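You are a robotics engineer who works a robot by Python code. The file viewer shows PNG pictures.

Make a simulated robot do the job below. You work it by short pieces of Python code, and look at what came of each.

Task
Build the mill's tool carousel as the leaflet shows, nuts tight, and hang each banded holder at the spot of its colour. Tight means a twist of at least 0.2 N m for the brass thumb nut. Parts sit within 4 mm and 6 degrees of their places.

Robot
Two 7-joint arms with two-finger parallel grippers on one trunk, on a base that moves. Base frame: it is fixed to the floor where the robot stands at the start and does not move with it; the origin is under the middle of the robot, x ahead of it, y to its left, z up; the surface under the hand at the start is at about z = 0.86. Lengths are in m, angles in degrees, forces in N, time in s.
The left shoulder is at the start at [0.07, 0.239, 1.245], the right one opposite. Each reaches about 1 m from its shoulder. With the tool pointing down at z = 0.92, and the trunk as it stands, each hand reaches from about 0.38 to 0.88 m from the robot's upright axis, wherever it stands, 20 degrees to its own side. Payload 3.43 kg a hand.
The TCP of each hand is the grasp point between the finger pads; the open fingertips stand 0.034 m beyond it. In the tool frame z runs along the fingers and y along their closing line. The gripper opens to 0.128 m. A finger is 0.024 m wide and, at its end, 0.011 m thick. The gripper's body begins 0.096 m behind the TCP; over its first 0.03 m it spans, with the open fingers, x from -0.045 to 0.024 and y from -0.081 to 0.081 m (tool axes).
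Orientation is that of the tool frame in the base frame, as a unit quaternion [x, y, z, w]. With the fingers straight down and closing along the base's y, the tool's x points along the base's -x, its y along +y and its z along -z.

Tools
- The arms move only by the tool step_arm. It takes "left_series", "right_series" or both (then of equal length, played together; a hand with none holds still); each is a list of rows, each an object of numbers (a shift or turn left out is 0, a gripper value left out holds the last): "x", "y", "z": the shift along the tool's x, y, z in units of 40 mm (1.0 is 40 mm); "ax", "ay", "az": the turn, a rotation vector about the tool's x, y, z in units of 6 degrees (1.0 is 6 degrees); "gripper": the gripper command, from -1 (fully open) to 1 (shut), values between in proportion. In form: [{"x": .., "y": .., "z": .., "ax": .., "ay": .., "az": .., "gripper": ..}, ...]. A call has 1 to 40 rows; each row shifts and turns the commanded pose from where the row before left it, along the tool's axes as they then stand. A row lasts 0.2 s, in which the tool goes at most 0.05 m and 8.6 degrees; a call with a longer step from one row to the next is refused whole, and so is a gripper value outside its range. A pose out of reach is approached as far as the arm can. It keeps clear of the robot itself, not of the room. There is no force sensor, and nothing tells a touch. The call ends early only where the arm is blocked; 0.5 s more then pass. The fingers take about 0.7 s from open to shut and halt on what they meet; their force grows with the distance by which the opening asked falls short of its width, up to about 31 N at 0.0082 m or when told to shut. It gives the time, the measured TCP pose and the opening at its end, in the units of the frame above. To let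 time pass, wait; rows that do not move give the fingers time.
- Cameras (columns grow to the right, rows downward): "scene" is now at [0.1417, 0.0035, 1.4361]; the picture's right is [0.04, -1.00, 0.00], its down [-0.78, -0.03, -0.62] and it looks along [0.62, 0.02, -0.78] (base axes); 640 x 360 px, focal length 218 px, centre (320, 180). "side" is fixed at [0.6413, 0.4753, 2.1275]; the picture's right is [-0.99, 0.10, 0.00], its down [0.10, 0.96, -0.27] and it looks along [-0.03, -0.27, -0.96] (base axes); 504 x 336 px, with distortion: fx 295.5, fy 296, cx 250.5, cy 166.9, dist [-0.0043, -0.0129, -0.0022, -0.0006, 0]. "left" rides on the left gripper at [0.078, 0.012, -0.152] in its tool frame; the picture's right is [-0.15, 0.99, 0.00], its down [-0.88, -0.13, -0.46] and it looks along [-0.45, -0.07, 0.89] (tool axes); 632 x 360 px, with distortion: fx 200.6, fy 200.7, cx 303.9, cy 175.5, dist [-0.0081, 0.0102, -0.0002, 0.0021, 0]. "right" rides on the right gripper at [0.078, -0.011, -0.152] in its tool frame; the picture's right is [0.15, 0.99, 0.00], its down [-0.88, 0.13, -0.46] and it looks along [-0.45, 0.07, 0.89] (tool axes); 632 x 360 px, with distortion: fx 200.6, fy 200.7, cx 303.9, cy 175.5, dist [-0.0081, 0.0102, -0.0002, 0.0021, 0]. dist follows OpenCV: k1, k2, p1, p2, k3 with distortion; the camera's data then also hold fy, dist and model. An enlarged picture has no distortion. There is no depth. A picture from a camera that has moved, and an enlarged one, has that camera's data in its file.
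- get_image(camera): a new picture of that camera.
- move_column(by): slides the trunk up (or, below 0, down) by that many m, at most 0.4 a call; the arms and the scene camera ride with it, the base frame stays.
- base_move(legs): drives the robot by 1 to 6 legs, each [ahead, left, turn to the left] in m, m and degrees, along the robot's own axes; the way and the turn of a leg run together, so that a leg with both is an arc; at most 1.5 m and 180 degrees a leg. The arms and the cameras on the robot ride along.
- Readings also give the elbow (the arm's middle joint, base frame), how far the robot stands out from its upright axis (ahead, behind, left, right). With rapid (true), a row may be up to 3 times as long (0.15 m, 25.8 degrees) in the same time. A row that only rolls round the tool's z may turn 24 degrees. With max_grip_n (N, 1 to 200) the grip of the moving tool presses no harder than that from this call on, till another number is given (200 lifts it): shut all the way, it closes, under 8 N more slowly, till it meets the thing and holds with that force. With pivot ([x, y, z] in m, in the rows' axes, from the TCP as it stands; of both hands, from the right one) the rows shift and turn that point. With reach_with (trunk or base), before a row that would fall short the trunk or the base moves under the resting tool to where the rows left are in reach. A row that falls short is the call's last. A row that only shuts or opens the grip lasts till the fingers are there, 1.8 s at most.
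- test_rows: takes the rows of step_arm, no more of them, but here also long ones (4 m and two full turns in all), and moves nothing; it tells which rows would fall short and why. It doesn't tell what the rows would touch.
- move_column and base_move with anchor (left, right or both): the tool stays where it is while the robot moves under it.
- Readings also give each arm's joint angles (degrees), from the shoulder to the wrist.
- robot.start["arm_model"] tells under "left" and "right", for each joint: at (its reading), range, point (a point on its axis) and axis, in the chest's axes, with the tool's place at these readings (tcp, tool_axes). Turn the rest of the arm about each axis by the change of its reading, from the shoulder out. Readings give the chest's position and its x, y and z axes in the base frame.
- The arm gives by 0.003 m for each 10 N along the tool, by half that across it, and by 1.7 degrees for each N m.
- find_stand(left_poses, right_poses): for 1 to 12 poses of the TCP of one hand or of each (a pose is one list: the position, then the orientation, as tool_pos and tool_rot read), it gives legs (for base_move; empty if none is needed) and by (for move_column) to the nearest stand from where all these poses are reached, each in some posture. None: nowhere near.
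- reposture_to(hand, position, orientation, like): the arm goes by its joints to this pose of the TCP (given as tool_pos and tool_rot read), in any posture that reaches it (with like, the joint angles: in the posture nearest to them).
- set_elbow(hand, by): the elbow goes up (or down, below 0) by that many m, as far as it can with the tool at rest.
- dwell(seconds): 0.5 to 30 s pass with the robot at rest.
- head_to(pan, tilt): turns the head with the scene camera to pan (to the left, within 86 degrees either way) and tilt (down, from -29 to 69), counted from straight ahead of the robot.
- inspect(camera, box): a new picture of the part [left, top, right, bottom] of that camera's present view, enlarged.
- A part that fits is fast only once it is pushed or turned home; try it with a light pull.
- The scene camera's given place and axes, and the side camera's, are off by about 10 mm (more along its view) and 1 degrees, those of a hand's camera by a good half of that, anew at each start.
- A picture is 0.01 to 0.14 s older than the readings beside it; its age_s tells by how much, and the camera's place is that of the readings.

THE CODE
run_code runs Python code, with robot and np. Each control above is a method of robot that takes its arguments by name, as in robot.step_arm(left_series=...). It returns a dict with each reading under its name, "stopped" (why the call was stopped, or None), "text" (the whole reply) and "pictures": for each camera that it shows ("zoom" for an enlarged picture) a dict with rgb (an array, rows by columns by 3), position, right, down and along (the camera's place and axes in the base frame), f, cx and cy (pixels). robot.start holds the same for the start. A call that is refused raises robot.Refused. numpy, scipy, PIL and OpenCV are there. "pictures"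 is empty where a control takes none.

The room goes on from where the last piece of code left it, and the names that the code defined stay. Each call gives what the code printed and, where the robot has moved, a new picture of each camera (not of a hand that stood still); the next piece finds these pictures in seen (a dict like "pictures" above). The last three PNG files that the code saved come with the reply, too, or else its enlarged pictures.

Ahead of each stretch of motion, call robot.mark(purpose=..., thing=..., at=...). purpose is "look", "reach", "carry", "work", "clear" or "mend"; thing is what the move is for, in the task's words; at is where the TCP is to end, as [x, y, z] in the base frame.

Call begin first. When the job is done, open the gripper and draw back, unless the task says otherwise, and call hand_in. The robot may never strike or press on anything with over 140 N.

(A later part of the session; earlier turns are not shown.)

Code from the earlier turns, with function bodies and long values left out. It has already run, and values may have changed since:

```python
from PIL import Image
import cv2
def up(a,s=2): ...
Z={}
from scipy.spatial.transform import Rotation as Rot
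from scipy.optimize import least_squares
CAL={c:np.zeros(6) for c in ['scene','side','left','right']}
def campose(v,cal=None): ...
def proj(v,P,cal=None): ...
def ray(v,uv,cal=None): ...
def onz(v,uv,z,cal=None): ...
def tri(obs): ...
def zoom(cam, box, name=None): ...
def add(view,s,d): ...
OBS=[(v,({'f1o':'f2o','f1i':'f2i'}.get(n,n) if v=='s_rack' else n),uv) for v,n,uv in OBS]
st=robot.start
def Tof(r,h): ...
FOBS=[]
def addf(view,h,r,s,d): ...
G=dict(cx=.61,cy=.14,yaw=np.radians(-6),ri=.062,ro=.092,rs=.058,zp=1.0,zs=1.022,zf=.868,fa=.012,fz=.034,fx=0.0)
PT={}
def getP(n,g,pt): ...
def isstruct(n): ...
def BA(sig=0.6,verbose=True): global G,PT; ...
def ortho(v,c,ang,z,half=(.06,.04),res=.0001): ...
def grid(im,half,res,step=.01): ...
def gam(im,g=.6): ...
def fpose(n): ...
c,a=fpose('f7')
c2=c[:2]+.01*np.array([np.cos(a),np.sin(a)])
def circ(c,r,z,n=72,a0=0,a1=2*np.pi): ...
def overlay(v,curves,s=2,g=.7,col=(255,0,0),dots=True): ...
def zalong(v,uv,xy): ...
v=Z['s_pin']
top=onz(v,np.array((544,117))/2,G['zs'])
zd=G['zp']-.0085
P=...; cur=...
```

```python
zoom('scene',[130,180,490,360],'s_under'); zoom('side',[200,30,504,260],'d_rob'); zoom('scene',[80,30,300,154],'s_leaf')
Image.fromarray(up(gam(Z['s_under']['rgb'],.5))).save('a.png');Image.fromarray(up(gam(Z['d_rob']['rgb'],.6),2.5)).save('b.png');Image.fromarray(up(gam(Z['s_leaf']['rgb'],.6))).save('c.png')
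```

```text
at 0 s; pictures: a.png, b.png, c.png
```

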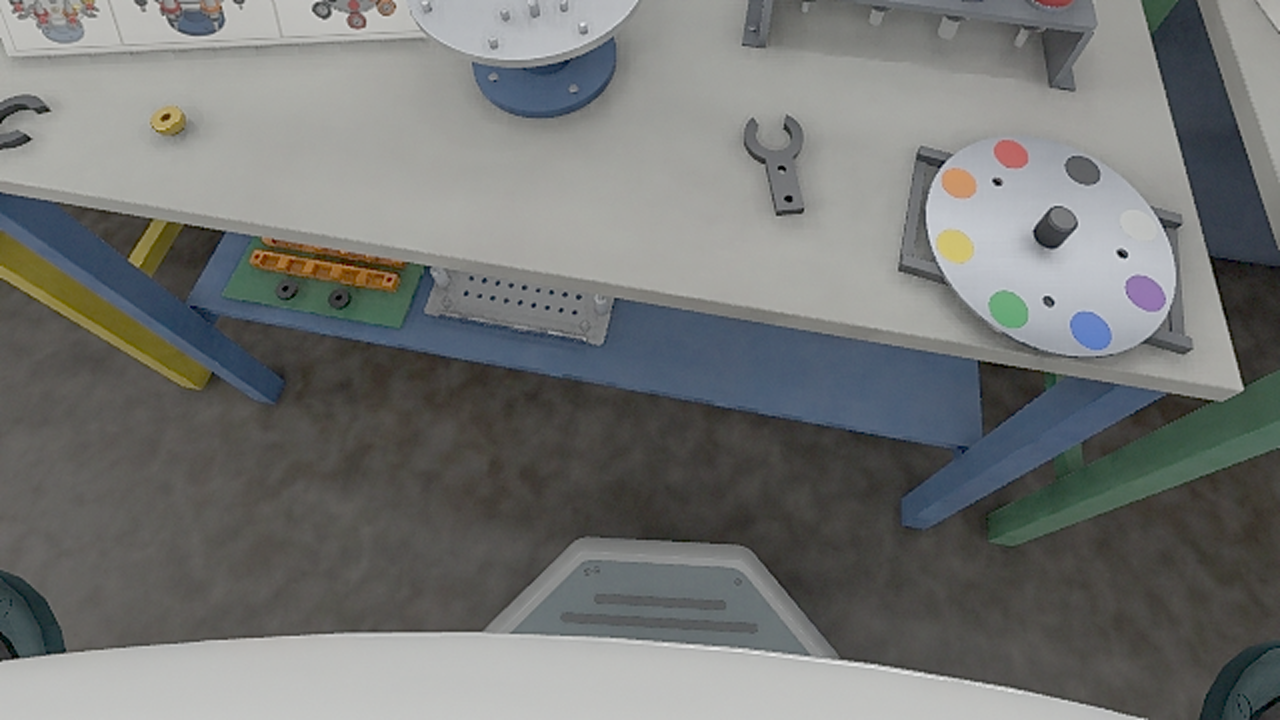

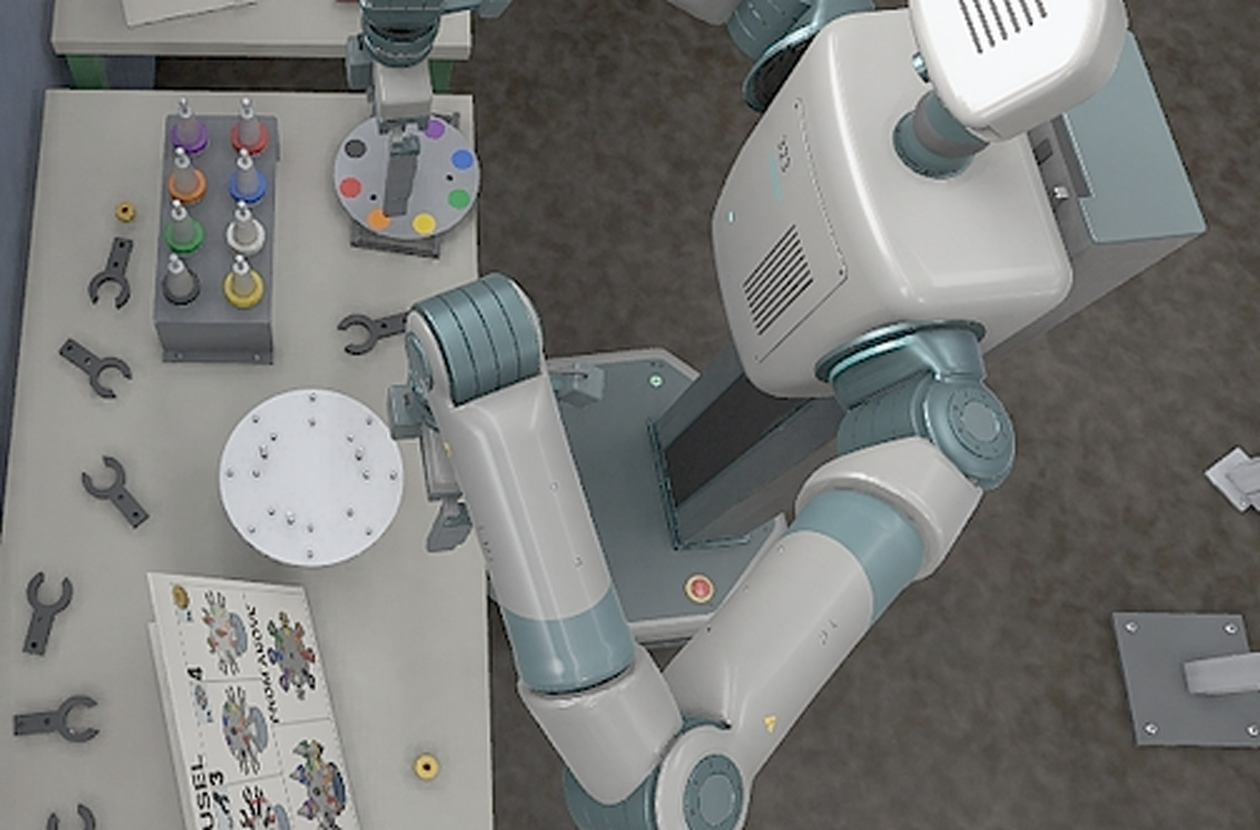

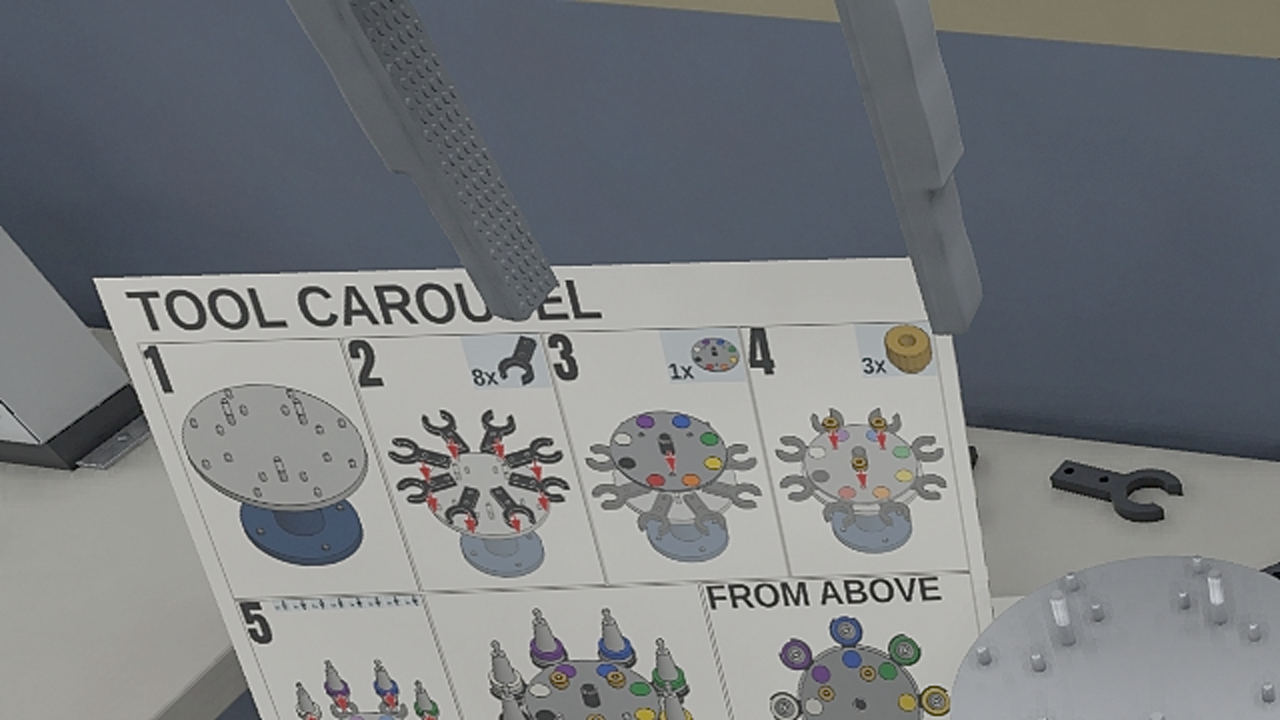

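```python
ob=[(Z['d_3'],np.array([619,799])/2.5),(Z['s_leaf'],np.array([93,278])/2)]
P=tri(ob); print('TL',P,[np.round(proj(v,P)-uv,1) for v,uv in ob]); zl=P[2]
print('TR',onz(Z['d_3'],np.array([472,28])/2.5,zl))
print('back leg',onz(Z['d_3'],np.array([473,111])/2.5,.858),onz(Z['d_3'],np.array([590,724])/2.5,.858))
v=Z['s_under']
for uv in [(275,404),(284,382),(920,528),(902,524),(905,500)]: print('leg foot',onz(v,np.array(uv)/2,0))
for z in (.1,.15,.2,.25,.3): print(z,'shelf',onz(v,np.array((188,303))/2,z),onz(v,np.array((968,448))/2,z))
ob=[(v,np.array([581,538])/2),(Z['r_cov'],np.array([1165,240])/2)]
print('base front corner',tri(ob))
for z in (.15,.2,.25): print(z,onz(v,np.array((581,538))/2,z),onz(v,np.array((748,546))/2,z))
print('chest front', [onz(v,np.array((600,637))/2,z) for z in (1.3,1.25,1.2)])
zoom('side',[60,0,230,113],'d_wall'); zoom('scene',[420,60,640,300],'s_wall'); zoom('left',[130,0,370,80],'l_base')
Image.fromarray(up(gam(Z['d_wall']['rgb'],.5))).save('a.png');Image.fromarray(up(gam(Z['s_wall']['rgb'],.5))).save('b.png');Image.fromarray(up(gam(Z['l_base']['rgb'],.5))).save('c.png')
```

```text
TL [0.7296 0.6709 1.1218] [array([0.1, 0.1]), array([ 0.2, -0. ])]
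TR [0.7801 0.2542 1.1218]
back leg [0.8212 0.2582 0.858 ] [0.7697 0.6758 0.858 ]
leg foot [0.4856 0.7012 0.    ]
leg foot [0.5237 0.6986 0.    ]
leg foot [ 0.3448 -0.4203  0.    ]
leg foot [ 0.3492 -0.3915  0.    ]
leg foot [ 0.3849 -0.4012  0.    ]
0.1 shelf [0.6236 0.8683 0.1   ] [ 0.448  -0.4868  0.1   ]
0.15 shelf [0.6054 0.836  0.15  ] [ 0.4363 -0.4692  0.15  ]
0.2 shelf [0.5873 0.8036 0.2   ] [ 0.4246 -0.4515  0.2   ]
0.25 shelf [0.5692 0.7712 0.25  ] [ 0.413  -0.4339  0.25  ]
0.3 shelf [0.551  0.7389 0.3   ] [ 0.4013 -0.4163  0.3   ]
base front corner [0.2727 0.1064 0.2606]
0.15 [0.287 0.119 0.15 ] [ 0.2882 -0.1241  0.15  ]
0.2 [0.2811 0.1141 0.2   ] [ 0.2822 -0.1197  0.2   ]
0.25 [0.2751 0.1092 0.25  ] [ 0.2762 -0.1153  0.25  ]
chest front [array([0.1367, 0.0015, 1.3   ]), array([0.1382, 0.0049, 1.25  ]), array([0.1397, 0.0083, 1.2   ])]
at 0 s; pictures: a.png, b.png, c.png
```

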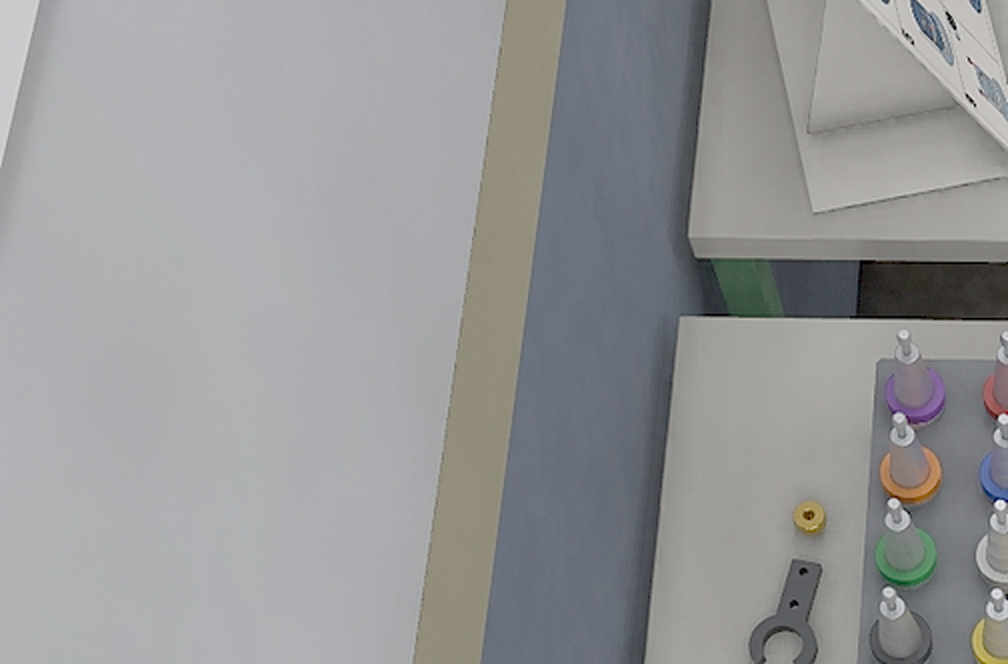

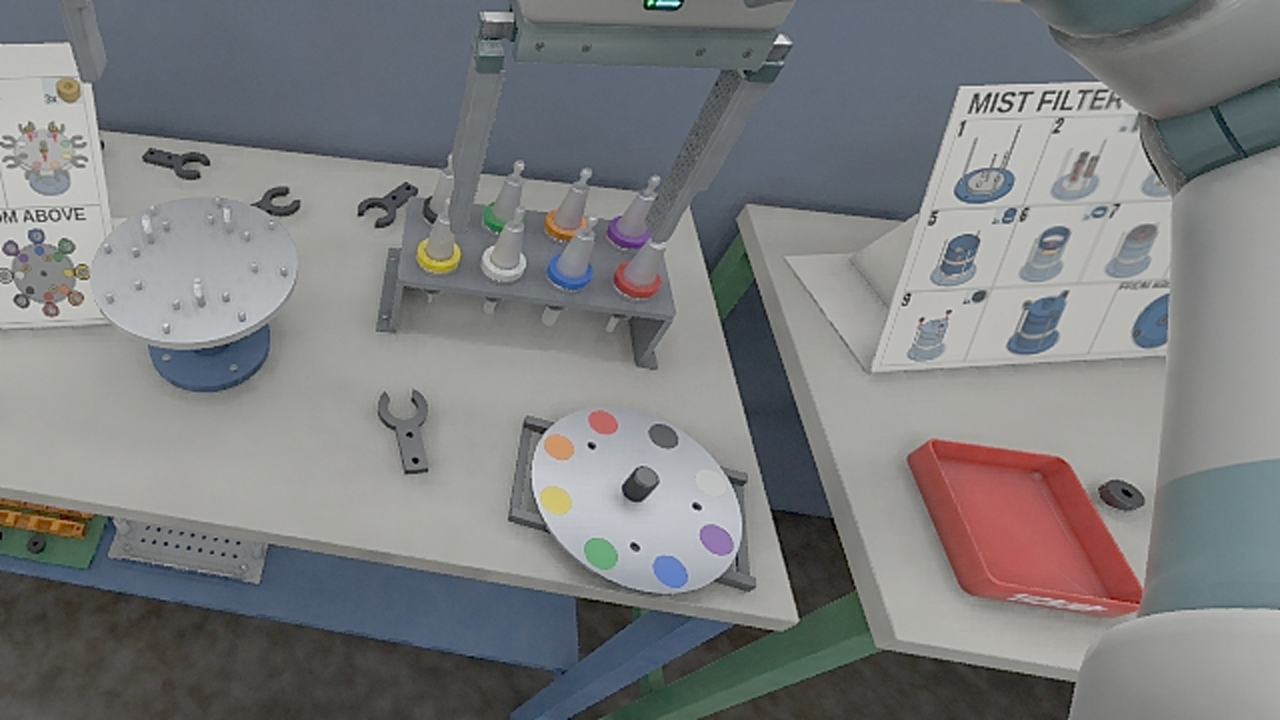

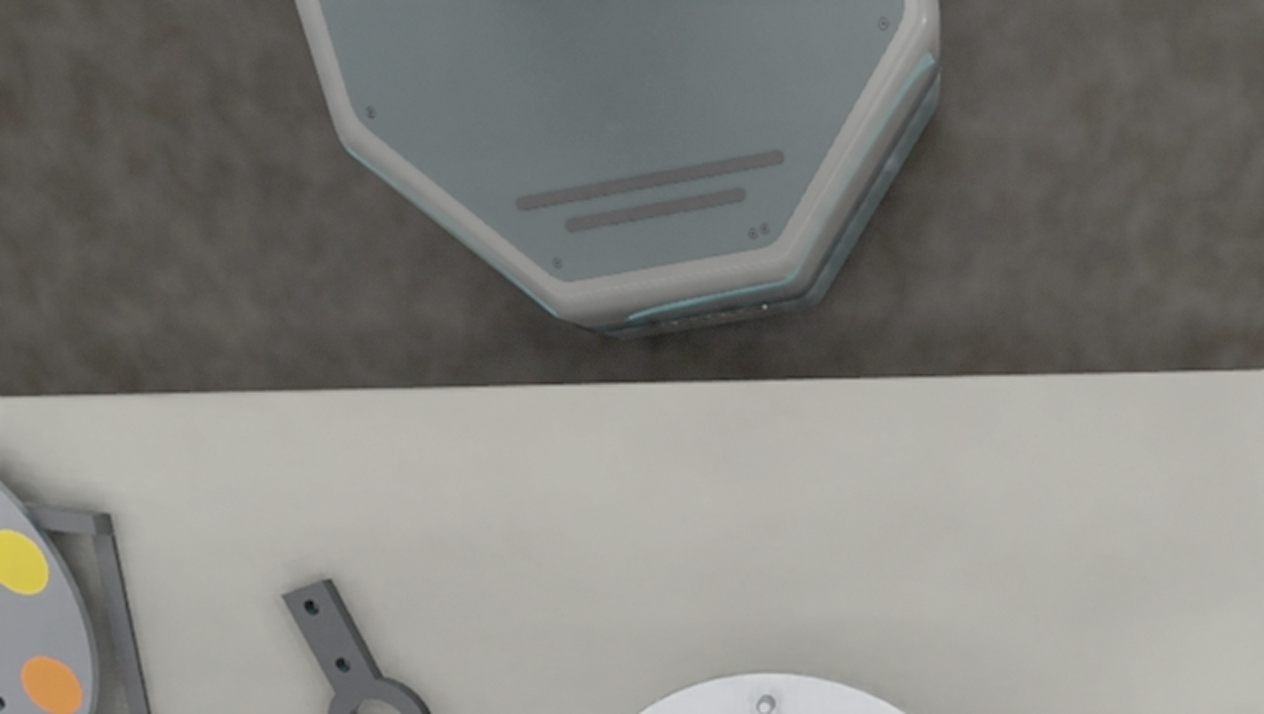

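```python
TY=G['yaw']; UU=np.array([np.cos(TY),np.sin(TY),0]); VV=np.array([-np.sin(TY),np.cos(TY),0])
def uvz(P): P=np.asarray(P); return np.stack([P@UU,P@VV,P[...,2]],-1)
def xyz(u,v,z): return u*UU+v*VV+np.array([0,0,z])
print('wall',uvz(onz(Z['d_wall'],np.array([859,290])/2,0)),uvz(onz(Z['s_wall'],np.array([805,515])/2,0)))
# band lower edge seen from two cameras: intersect the two planes
def plane(v,a,b):
    p,d1=ray(v,a);_,d2=ray(v,b);n=np.cross(d1,d2);return n,n@p
n1,c1=plane(Z['d_wall'],np.array([566,0])/2,np.array([484,660])/2); n2,c2=plane(Z['s_leaf'],np.array([600,2])/2,np.array([1279,58])/2)
for vv in (0,.6): print('band',uvz(np.linalg.solve(np.array([n1,n2,VV]),[c1,c2,vv])))
zoom('scene',[340,0,540,130],'s_grip'); zoom('side',[235,0,325,75],'d_grip'); zoom('side',[250,100,340,200],'d_gripL')
R,p=Tof(st,'right')
def box(x0,x1,y0,y1,z0,z1,R,p):
    out=[]
    t=np.linspace(0,1,20)[:,None]
    import itertools
    cs=np.array(list(itertools.product([x0,x1],[y0,y1],[z0,z1])))
    for i in range(8):
        for j in range(i):
            if (cs[i]!=cs[j]).sum()==1: out.append((cs[i]*t+cs[j]*(1-t))@R.T+p)
    return out
cur=box(-.045,.024,-.081,.081,-.126,-.096,R,p)
Image.fromarray(overlay(Z['s_grip'],cur,dots=False)).save('a.png');Image.fromarray(overlay(Z['d_grip'],cur,dots=False)).save('b.png')
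R,p=Tof(st,'left');Image.fromarray(overlay(Z['d_gripL'],box(-.045,.024,-.081,.081,-.126,-.096,R,p),dots=False)).save('c.png')
for n,P in PT.items(): print(n,uvz(P))
```

```text
wall [ 0.9875 -1.0769  0.    ] [ 0.9826 -1.0454  0.    ]
band [ 0.984  -0.      1.1395]
band [0.9811 0.6    1.1401]
f0i [ 0.4701 -0.0413  0.8672]
f0o [ 0.4989 -0.0331  0.8672]
f1i [ 0.8478 -0.1456  0.8672]
f1o [ 0.8533 -0.1161  0.8672]
f2i [0.905  0.0046 0.8672]
f2o [0.8803 0.0217 0.8672]
f3i [0.8055 0.2251 0.8672]
f3o [0.8255 0.2028 0.8672]
f4i [0.9158 0.3871 0.8672]
f4o [0.9113 0.3575 0.8672]
f5i [0.9234 0.4796 0.8672]
f5o [0.8937 0.4757 0.8672]
f6i [0.8343 0.6554 0.8672]
f6o [0.8447 0.6273 0.8672]
f7i [0.4204 0.7275 0.8672]
f7o [0.4243 0.6978 0.8672]
hGB [ 0.4106 -0.2473  0.8752]
hPW [ 0.4626 -0.3114  0.8752]
hRO [ 0.5132 -0.2167  0.8752]
knob [ 0.4679 -0.2534  0.9049]
n0 [0.4509 0.5206 0.8734]
n1 [ 0.8457 -0.1934  0.8734]
n2 [0.9167 0.7342 0.8734]
tB [ 0.6751 -0.178   1.0342]
tG [ 0.7512 -0.1077  1.0342]
tK [ 0.7508 -0.0381  1.0342]
tO [ 0.7507 -0.1775  1.0342]
tP [ 0.7507 -0.2474  1.0342]
tR [ 0.6753 -0.2469  1.0342]
tW [ 0.6748 -0.1076  1.0342]
tY [ 0.6748 -0.0378  1.0342]
at 0 s; pictures: a.png, b.png, c.png
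```

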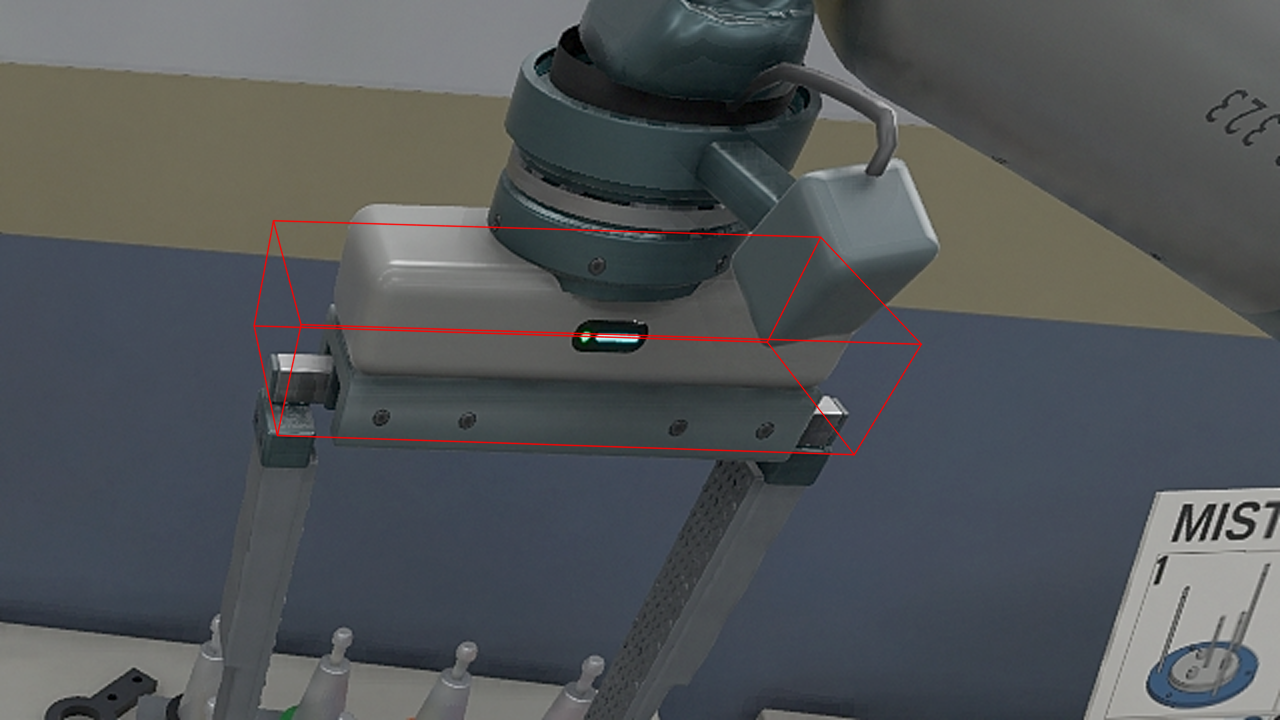

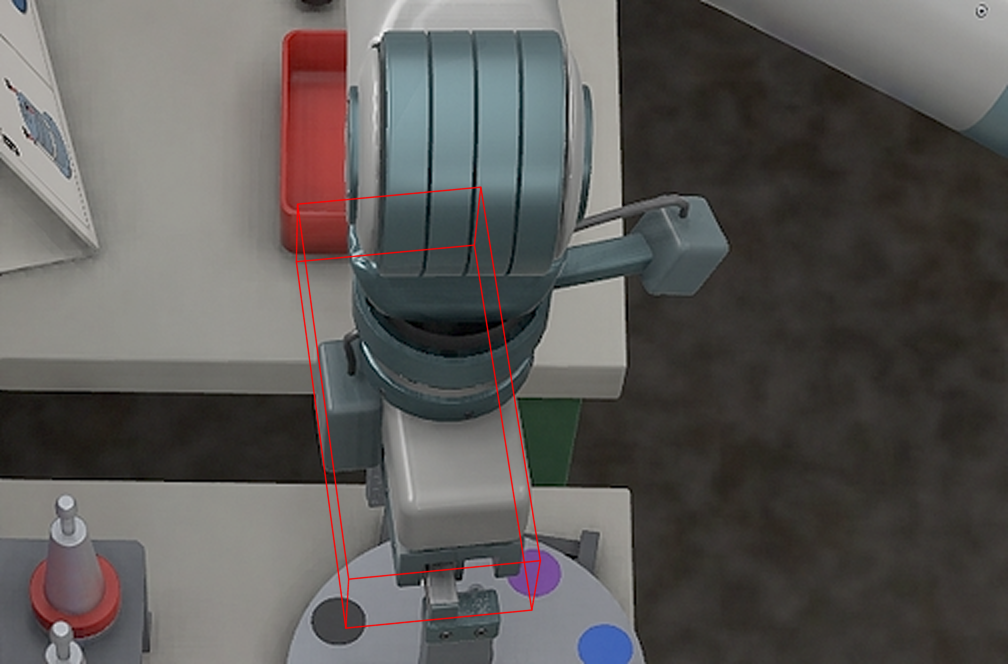

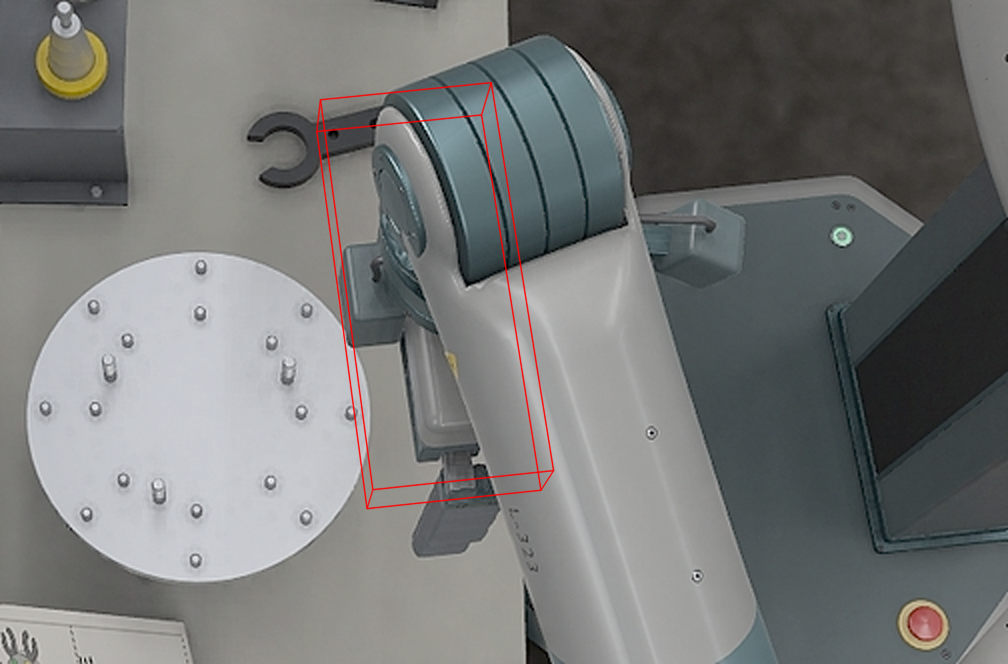

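```python
import time
AM=st['arm_model']
def fk(h,q):
    m=AM[h]; R=np.eye(3); t=np.zeros(3); pts=[]; axs=[]
    for i in range(7):
        p=np.array(m['point'][i]); a=np.array(m['axis'][i]); a=a/np.linalg.norm(a)
        pts.append(R@p+t); axs.append(R@a)
        Ri=Rot.from_rotvec(a*np.radians(q[i]-m['at'][i])).as_matrix()
        t=R@(p-Ri@p)+t; R=R@Ri
    return R@np.array(m['tool_axes']).T, R@np.array(m['tcp'])+t, np.array(pts), np.array(axs)
def Rdown(psi):  # psi: direction of tool x (camera side) in the table frame, degrees
    a=np.radians(psi)+TY; x=np.array([np.cos(a),np.sin(a),0]); z=np.array([0,0,-1.]); return np.array([x,np.cross(z,x),z]).T
def psi_of(R): return np.degrees(np.arctan2(R[:,0]@VV,R[:,0]@UU))
def ik(h,R,p,chest,q0,elz=None):
    Rc,pc=chest; Rl=Rc.T@R; pl=Rc.T@(p-pc); q=np.array(q0,float); rg=np.array(AM[h]['range'])
    for it in range(80):
        Rq,pq,pts,axs=fk(h,q)
        e=np.r_[pl-pq,.3*Rot.from_matrix(Rl@Rq.T).as_rotvec()]
        J=np.vstack([np.cross(axs,pq-pts).T,.3*axs.T])
        if elz is not None:
            Je=np.zeros(7); Je[:3]=np.cross(axs[:3],pts[3]-pts[:3])[:,2]
            J=np.vstack([J,.05*Je]); e=np.r_[e,.05*(elz-pc[2]-pts[3][2])]
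        dq=np.linalg.solve(J.T@J+1e-5*np.eye(7),J.T@e); m=np.abs(dq).max()
        if m>.2: dq*=.2/m
        q=q+np.degrees(dq); q[:6]=np.clip(q[:6],rg[:6,0],rg[:6,1])
        if m<1e-4: break
    return q,np.linalg.norm(e[:6]),(pts@Rc.T+pc)
def chest_at(u,v,hd,z): return Rot.from_euler('z',np.radians(hd)+TY).as_matrix(), xyz(u,v,z)
DC=uvz(np.array([G['cx'],G['cy'],G['zp']])); print(DC)
def fgrasp(n):
    o,i=uvz(PT[n+'o']),uvz(PT[n+'i']); d=o-i; return (o+i)[:2]/2,np.degrees(np.arctan2(d[1],d[0]))
def slot(k,r): return DC[:2]+r*np.array([np.cos(k*np.pi/4),np.sin(k*np.pi/4)])
jobs=[]
for h,f,k in [('right','f3',0),('right','f0',1),('right','f1',2),('right','f2',3),('left','f7',6),('left','f6',7),('left','f5',4),('left','f4',5)]:
    c,a=fgrasp(f); jobs+=[(h,f,c,.893,a),(h,'k%d'%k,slot(k,.077),1.022,45*k)]
jobs+=[('left','n0',uvz(PT['n0'])[:2],.896,180),('left','n2',uvz(PT['n2'])[:2],.896,180),('right','n1',uvz(PT['n1'])[:2],.896,0),('right','cov',uvz(PT['knob'])[:2],.915,0),('right','covP',DC[:2],1.06,180),('right','h4',slot(4,.128),1.12,180),('right','hP',uvz(PT['tP'])[:2],1.0,0)]
def evalstand(u,v,hd,z):
    ch=chest_at(u,v,hd,z)
    for h,n,c,zz,a in jobs:
        q,e,pts=ik(h,Rdown(a),xyz(c[0],c[1],zz),ch,AM[h]['at'],elz=z-.03)
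        print(h,n,'psi %.0f'%a,'err %.4f'%e,np.round(q),'elbow',uvz(pts[3]).round(2),'ext %.3f'%np.linalg.norm(pts[5]-pts[1]))
evalstand(.14,.30,-5,1.345)
```

```text
[0.5879 0.2069 0.9956]
right f3 psi -48 err 0.0000 [  88.    3. -129.   64.  -71.   55. -262.] elbow [0.61 0.02 1.31] ext 0.686
right k0 psi 0 err 0.0000 [ 86.  23. -99. 107. -96.  81.  80.] elbow [ 0.58 -0.11  1.31] ext 0.512
right f0 psi 16 err 0.0000 [  88.   56. -132.  132. -123.   60.   64.] elbow [ 0.41 -0.31  1.31] ext 0.382
right k1 psi 45 err 0.0000 [  86.   16. -100.  108.  -96.   81.   42.] elbow [ 0.59 -0.07  1.31] ext 0.510
right f1 psi 79 err 0.0000 [  89.   24. -142.   48.  -49.   53.  -74.] elbow [ 0.57 -0.13  1.31] ext 0.725
right k2 psi 90 err 0.0000 [  86.   13. -101.  115.  -98.   81.    8.] elbow [ 0.6  -0.05  1.31] ext 0.472
right f2 psi 145 err 0.0543 [  89.    7. -147.   40.  -34.   54. -136.] elbow [ 0.61 -0.01  1.31] ext 0.742
right k3 psi 135 err 0.0000 [  87.   16. -102.  126. -100.   81.  -29.] elbow [ 0.59 -0.07  1.31] ext 0.415
left f7 psi -83 err 0.0000 [  76.   89. -126.  138.   48.  -59.  164.] elbow [0.29 0.96 1.32] ext 0.344
left k6 psi 270 err 0.0000 [  86.   -1. -100.   99.   85.  -81.  196.] elbow [0.65 0.46 1.31] ext 0.549
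left f6 psi -70 err 0.0000 [  88.   41. -125.   72.  101.  -55.  143.] elbow [0.59 0.76 1.31] ext 0.660
left k7 psi 315 err 0.0000 [ 86.   3. -99.  95.  86. -81. 232.] elbow [0.65 0.49 1.31] ext 0.571
left f5 psi -172 err 0.0000 [  89.   16. -139.   51.  125.  -53.   37.] elbow [0.65 0.59 1.31] ext 0.719
left k4 psi 180 err 0.0000 [  87.    6. -102.  121.   81.  -81.  121.] elbow [0.65 0.51 1.31] ext 0.442
left f4 psi -99 err 0.0399 [  89.    1. -147.   42.  143.  -53.  109.] elbow [0.65 0.49 1.31] ext 0.739
left k5 psi 225 err 0.0000 [  86.    0. -101.  110.   83.  -81.  161.] elbow [0.65 0.47 1.31] ext 0.497
left n0 psi 180 err 0.0004 [  89.   42. -145.  144.   40.  -61.  121.] elbow [0.58 0.77 1.31] ext 0.311
left n2 psi 180 err 0.0804 [  88.   28. -147.   35.  152.  -56.   -7.] elbow [0.63 0.68 1.3 ] ext 0.750
right n1 psi 0 err 0.0297 [  89.   25. -147.   42.  -38.   54.   -6.] elbow [ 0.56 -0.14  1.31] ext 0.739
right cov psi 0 err 0.0000 [  61.   86.  -93.  117. -108.   62.   30.] elbow [ 0.2  -0.37  1.32] ext 0.463
right covP psi 180 err 0.0000 [ 86.  25. -94. 122. -96.  87. -88.] elbow [ 0.57 -0.13  1.31] ext 0.434
right h4 psi 180 err 0.0000 [ 85.  21. -83. 143. -88.  97. -63.] elbow [ 0.58 -0.11  1.31] ext 0.315
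right hP psi 0 err 0.0000 [ 84.  55. -99.  74. -89.  76.  15.] elbow [ 0.43 -0.3   1.31] ext 0.652
at 0 s; pictures: none, as the robot has not moved
```

```python
LT0,LT1=np.array([.7801,.2542,1.1218]),np.array([.7296,.6709,1.1218]); LB0,LB1=np.array([.6295,.2377,.86]),np.array([.581,.6531,.86])
t=np.linspace(0,1,25)[:,None]
LEAF=np.vstack([(LT0*(1-t)+LT1*t)*s+(LB0*(1-t)+LB1*t)*(1-s) for s in np.linspace(0,1,12)])
ML=np.array([onz(Z['s_wall'],np.array(uv)/2,1.122) for uv in [(960,86),(1120,83)]]); print('other leaflet top',uvz(ML))
MLEAF=ML[0]*(1-2*t)+ML[1]*2*t
HOLD=np.array([PT['t'+n] for n in 'YWBRKGOP'])
OBST=np.vstack([LEAF,MLEAF,HOLD])
def segd(P,a,b):
    d=b-a; s=np.clip((P-a)@d/(d@d),0,1); return np.linalg.norm(P-a-s[:,None]*d,axis=1),s
def armclear(pts):
    w=pts[5]; d=pts[4]-w; d/=np.linalg.norm(d); e=w+.33*d
    d1,s=segd(OBST,w,e); c1=(d1-(.048+.014*s)).min()
    d2,_=segd(OBST,pts[1],pts[3]); c2=(d2-.075).min()
    return min(c1,c2)
def scan(h,R,p,ch):
    out=[]; q=AM[h]['at']
    for elz in np.arange(1.12,1.50,.02):
        q,e,pts=ik(h,R,p,ch,q,elz=elz)
        if e<.001 and abs(pts[3][2]-elz)<.01: out.append((round(elz,2),round(armclear(pts),3),q.copy()))
    return out
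def ev2(u,v,hd,z,sel):
    ch=chest_at(u,v,hd,z); s='stand %s: '%((u,v,hd,z),)
    for h,n,c,zz,a in jobs:
        if n in sel:
            o=scan(h,Rdown(a),xyz(c[0],c[1],zz),ch)
            s+='\n  %s '%n+('none' if not o else 'elz %.2f..%.2f clr %.3f..%.3f'%(o[0][0],o[-1][0],o[0][1],o[-1][1]))
    print(s)
far=['f1','f2','n1','f4','f5','f6','n2','n0','f7']
for s in [(.14,.30,-5,1.345),(.14,.30,-5,1.40),(.14,.33,-25,1.40),(.14,.40,-25,1.45),(.14,.2,0,1.345)]: ev2(*s,far)
```

```text
other leaflet top [[ 0.8252 -0.5079  1.122 ]
 [ 0.8617 -0.6678  1.122 ]]
stand (0.14, 0.3, -5, 1.345): 
  f1 elz 1.12..1.32 clr 0.021..0.089
  f2 elz 1.14..1.30 clr 0.029..0.113
  f7 elz 1.12..1.32 clr 0.149..0.149
  f6 elz 1.12..1.36 clr -0.046..0.085
  f5 elz 1.12..1.32 clr -0.053..0.090
  f4 elz 1.12..1.30 clr -0.046..0.070
  n0 elz 1.12..1.32 clr 0.119..0.099
  n2 elz 1.14..1.28 clr -0.052..0.085
  n1 elz 1.14..1.30 clr 0.032..0.086
stand (0.14, 0.3, -5, 1.4): 
  f1 elz 1.18..1.32 clr 0.052..0.089
  f2 elz 1.20..1.28 clr 0.068..0.107
  f7 elz 1.12..1.36 clr 0.149..0.149
  f6 elz 1.12..1.36 clr -0.046..0.084
  f5 elz 1.14..1.32 clr -0.050..0.087
  f4 elz 1.18..1.28 clr -0.034..0.054
  n0 elz 1.12..1.32 clr 0.155..0.103
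  n2 elz 1.24..1.26 clr 0.015..0.023
  n1 elz 1.20..1.30 clr 0.057..0.086
stand (0.14, 0.33, -25, 1.4): 
  f1 none
  f2 none
  f7 elz 1.40..1.40 clr 0.149..0.149
  f6 elz 1.12..1.38 clr -0.048..0.100
  f5 elz 1.12..1.36 clr -0.056..0.122
  f4 elz 1.12..1.36 clr -0.057..0.107
  n0 none
  n2 elz 1.12..1.36 clr -0.057..0.146
  n1 none
stand (0.14, 0.4, -25, 1.45): 
  f1 none
  f2 none
  f7 elz 1.12..1.36 clr 0.149..0.144
  f6 elz 1.12..1.40 clr -0.048..0.109
  f5 elz 1.12..1.38 clr -0.050..0.127
  f4 elz 1.16..1.36 clr -0.049..0.103
  n0 elz 1.12..1.30 clr 0.134..0.058
  n2 elz 1.14..1.38 clr -0.049..0.164
  n1 none
stand (0.14, 0.2, 0, 1.345): 
  f1 elz 1.12..1.34 clr 0.023..0.091
  f2 elz 1.12..1.32 clr 0.016..0.117
  f7 elz 1.32..1.46 clr 0.149..0.149
  f6 elz 1.12..1.34 clr -0.045..0.068
  f5 elz 1.12..1.30 clr -0.048..0.069
  f4 elz 1.14..1.28 clr -0.045..0.052
  n0 elz 1.12..1.32 clr 0.167..0.167
  n2 none
  n1 elz 1.12..1.34 clr 0.025..0.089
at 0 s; pictures: none, as the robot has not moved
```

```python
tgt=xyz(.14,.31,0); hd=np.degrees(TY)-6
x0,y0,h0=st['robot x, y, heading']; th=np.radians(hd-h0)
d=Rot.from_euler('z',-np.radians(h0)-th/2).apply(tgt-[x0,y0,0])/np.sinc(th/2/np.pi)
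c,a=fgrasp('f3')
robot.mark(purpose='reach',thing='fork',at=[float(x) for x in xyz(c[0],c[1],.893)])
r=robot.move_column(by=.10); print(r['stopped'],r['chest position'])
r=robot.base_move(legs=[[float(d[0]),float(d[1]),float(np.degrees(th))]])
print(r['text']); print(tgt,hd); LAST=r
```

```text
None [0.005, 0.0006, 1.3423]
clock: 4.6
left_tool_pos: [0.7225, 0.3846, 1.3774]
left_tool_rot: [0.113, 0.994, -0.001, -0.002]
left_gripper_width: 0.1278
left_joint angles: [107.9, 40.4, -69.8, 106.6, 114.2, -115.2, 74.2]
left_elbow: [0.6741, 0.6839, 1.4594]
right_tool_pos: [0.6237, 0.0196, 1.2827]
right_tool_rot: [0.113, 0.994, -0.001, -0.002]
right_gripper_width: 0.128
right_joint angles: [96.6, 36.8, -68.2, 116.8, -72.9, 110.2, -96.0]
right_elbow: [0.4861, -0.2668, 1.3953]
trunk travel left (down, up): [-0.823, 0.117]
robot x, y, heading: [0.1709, 0.2911, -12.9]
stands out: [0.563, 0.299, 0.575, 0.55]
chest position: [0.1813, 0.2868, 1.3415]
chest axes: [[0.9747, -0.2237, -0.0047], [0.2237, 0.9747, -0.0009], [0.0048, -0.0002, 1.0]]
head pan, tilt: [2.2, 51.3]
[0.1772 0.2904 0.    ] -13.08274158463754
at 5 s; pictures: scene, right, left, side
```

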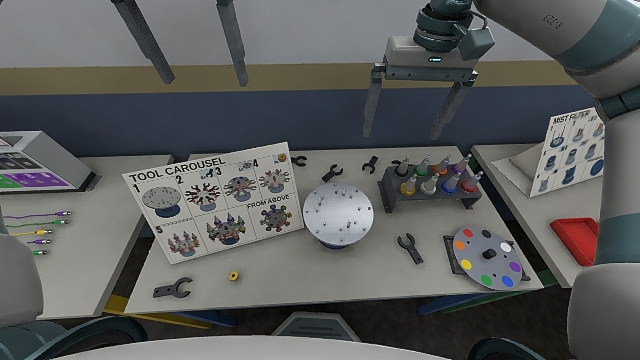

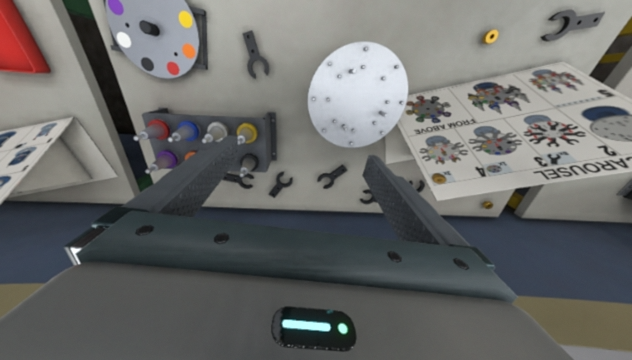

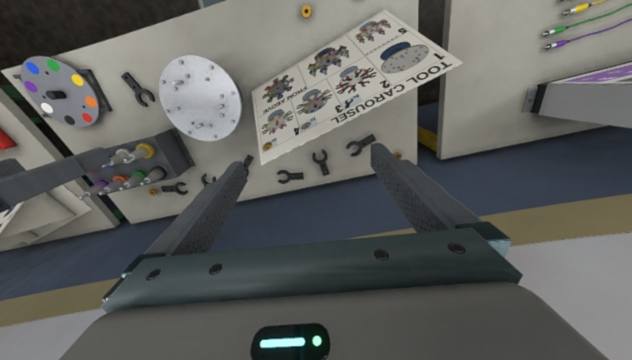

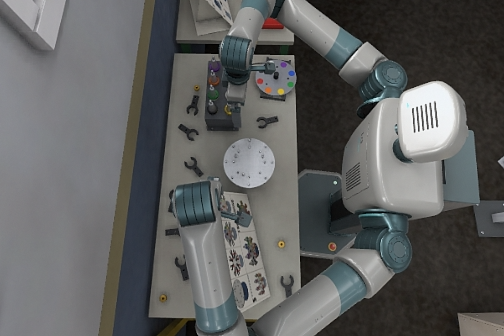

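```python
from scipy import ndimage as ndi
def gray(v):
    if 'g' not in v: v['g']=v['rgb'].astype(np.float32).mean(2)
    return v['g']
def samp(img,uv): return ndi.map_coordinates(img,[uv[...,1]-.5,uv[...,0]-.5],order=1,mode='nearest')
def findcirc(v,P,r,pol,rad=.002,dl=None,img=None,sat=25):
    """centre of a level circle near P; pol=+1 bright inside"""
    img=gray(v) if img is None else img
    px=np.linalg.norm(np.asarray(P)-campose(v)[1])/v['f']
    dl=dl or max(1.0*px,.00025)
    t=np.linspace(0,2*np.pi,48,endpoint=False); n=np.stack([np.cos(t),np.sin(t),0*t],-1); c=np.array(P,float)
    for R_,N in ((rad,17),(rad/6,9),(rad/24,7)):
        g=np.linspace(-R_,R_,N); C=c+np.stack(np.meshgrid(g,g)+[np.zeros((N,N))] if isinstance(np.meshgrid(g,g),list) else list(np.meshgrid(g,g))+[np.zeros((N,N))],-1).reshape(-1,3)
        a=samp(img,proj(v,C[:,None]+(r-dl)*n)); b=samp(img,proj(v,C[:,None]+(r+dl)*n))
        s=np.tanh(pol*(a-b)/sat).mean(1); i=s.argmax(); c=C[i]
    return c,s[i]
def fullview(cam):
    p=dict(robot.get_image(camera=cam)['pictures'][cam]); p['cam']=cam; return p
def zoomat(cam,P,name=None,mag=None,margin=8):
    fv=fullview(cam); uv=proj(fv,np.atleast_2d(P)); H,W=fv['rgb'].shape[:2]
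    lo=uv.min(0)-margin; hi=uv.max(0)+margin; c=(lo+hi)/2
    w=max(hi[0]-lo[0],(hi[1]-lo[1])*W/H,W/6.) if mag is None else W/mag
    w=min(w,W); h=w*H/W
    x0=np.clip(c[0]-w/2,0,W-w); y0=np.clip(c[1]-h/2,0,H-h)
    return zoom(cam,[x0,y0,x0+w,y0+h],name)
PINS=[a+str(k) for k in range(8) for a in 'io']+['A','B','C']
def allP(ns): return np.array([getP(n,G,PT) for n in ns])
def feat(n):
    if n in 'ABC': return .0029,1
    if isstruct(n): return .002,1
    if n[0]=='f': return .00375,-1
    if n[0]=='h': return .0045,-1
    if n[0]=='n': return .0045,-1
    if n[0]=='t': return .003,1
ims=[]
for cam in ['scene','right','left']:
    v=zoomat(cam,allP(PINS),cam[0]+'_disc2')
    ims.append(overlay(v,[circ(getP(n,G,PT),feat(n)[0],getP(n,G,PT)[2],10) for n in PINS]))
for im,n in zip(ims,'abc'): Image.fromarray(im).save(n+'.png')
```

```text
at 5 s; pictures: a.png, b.png, c.png
```

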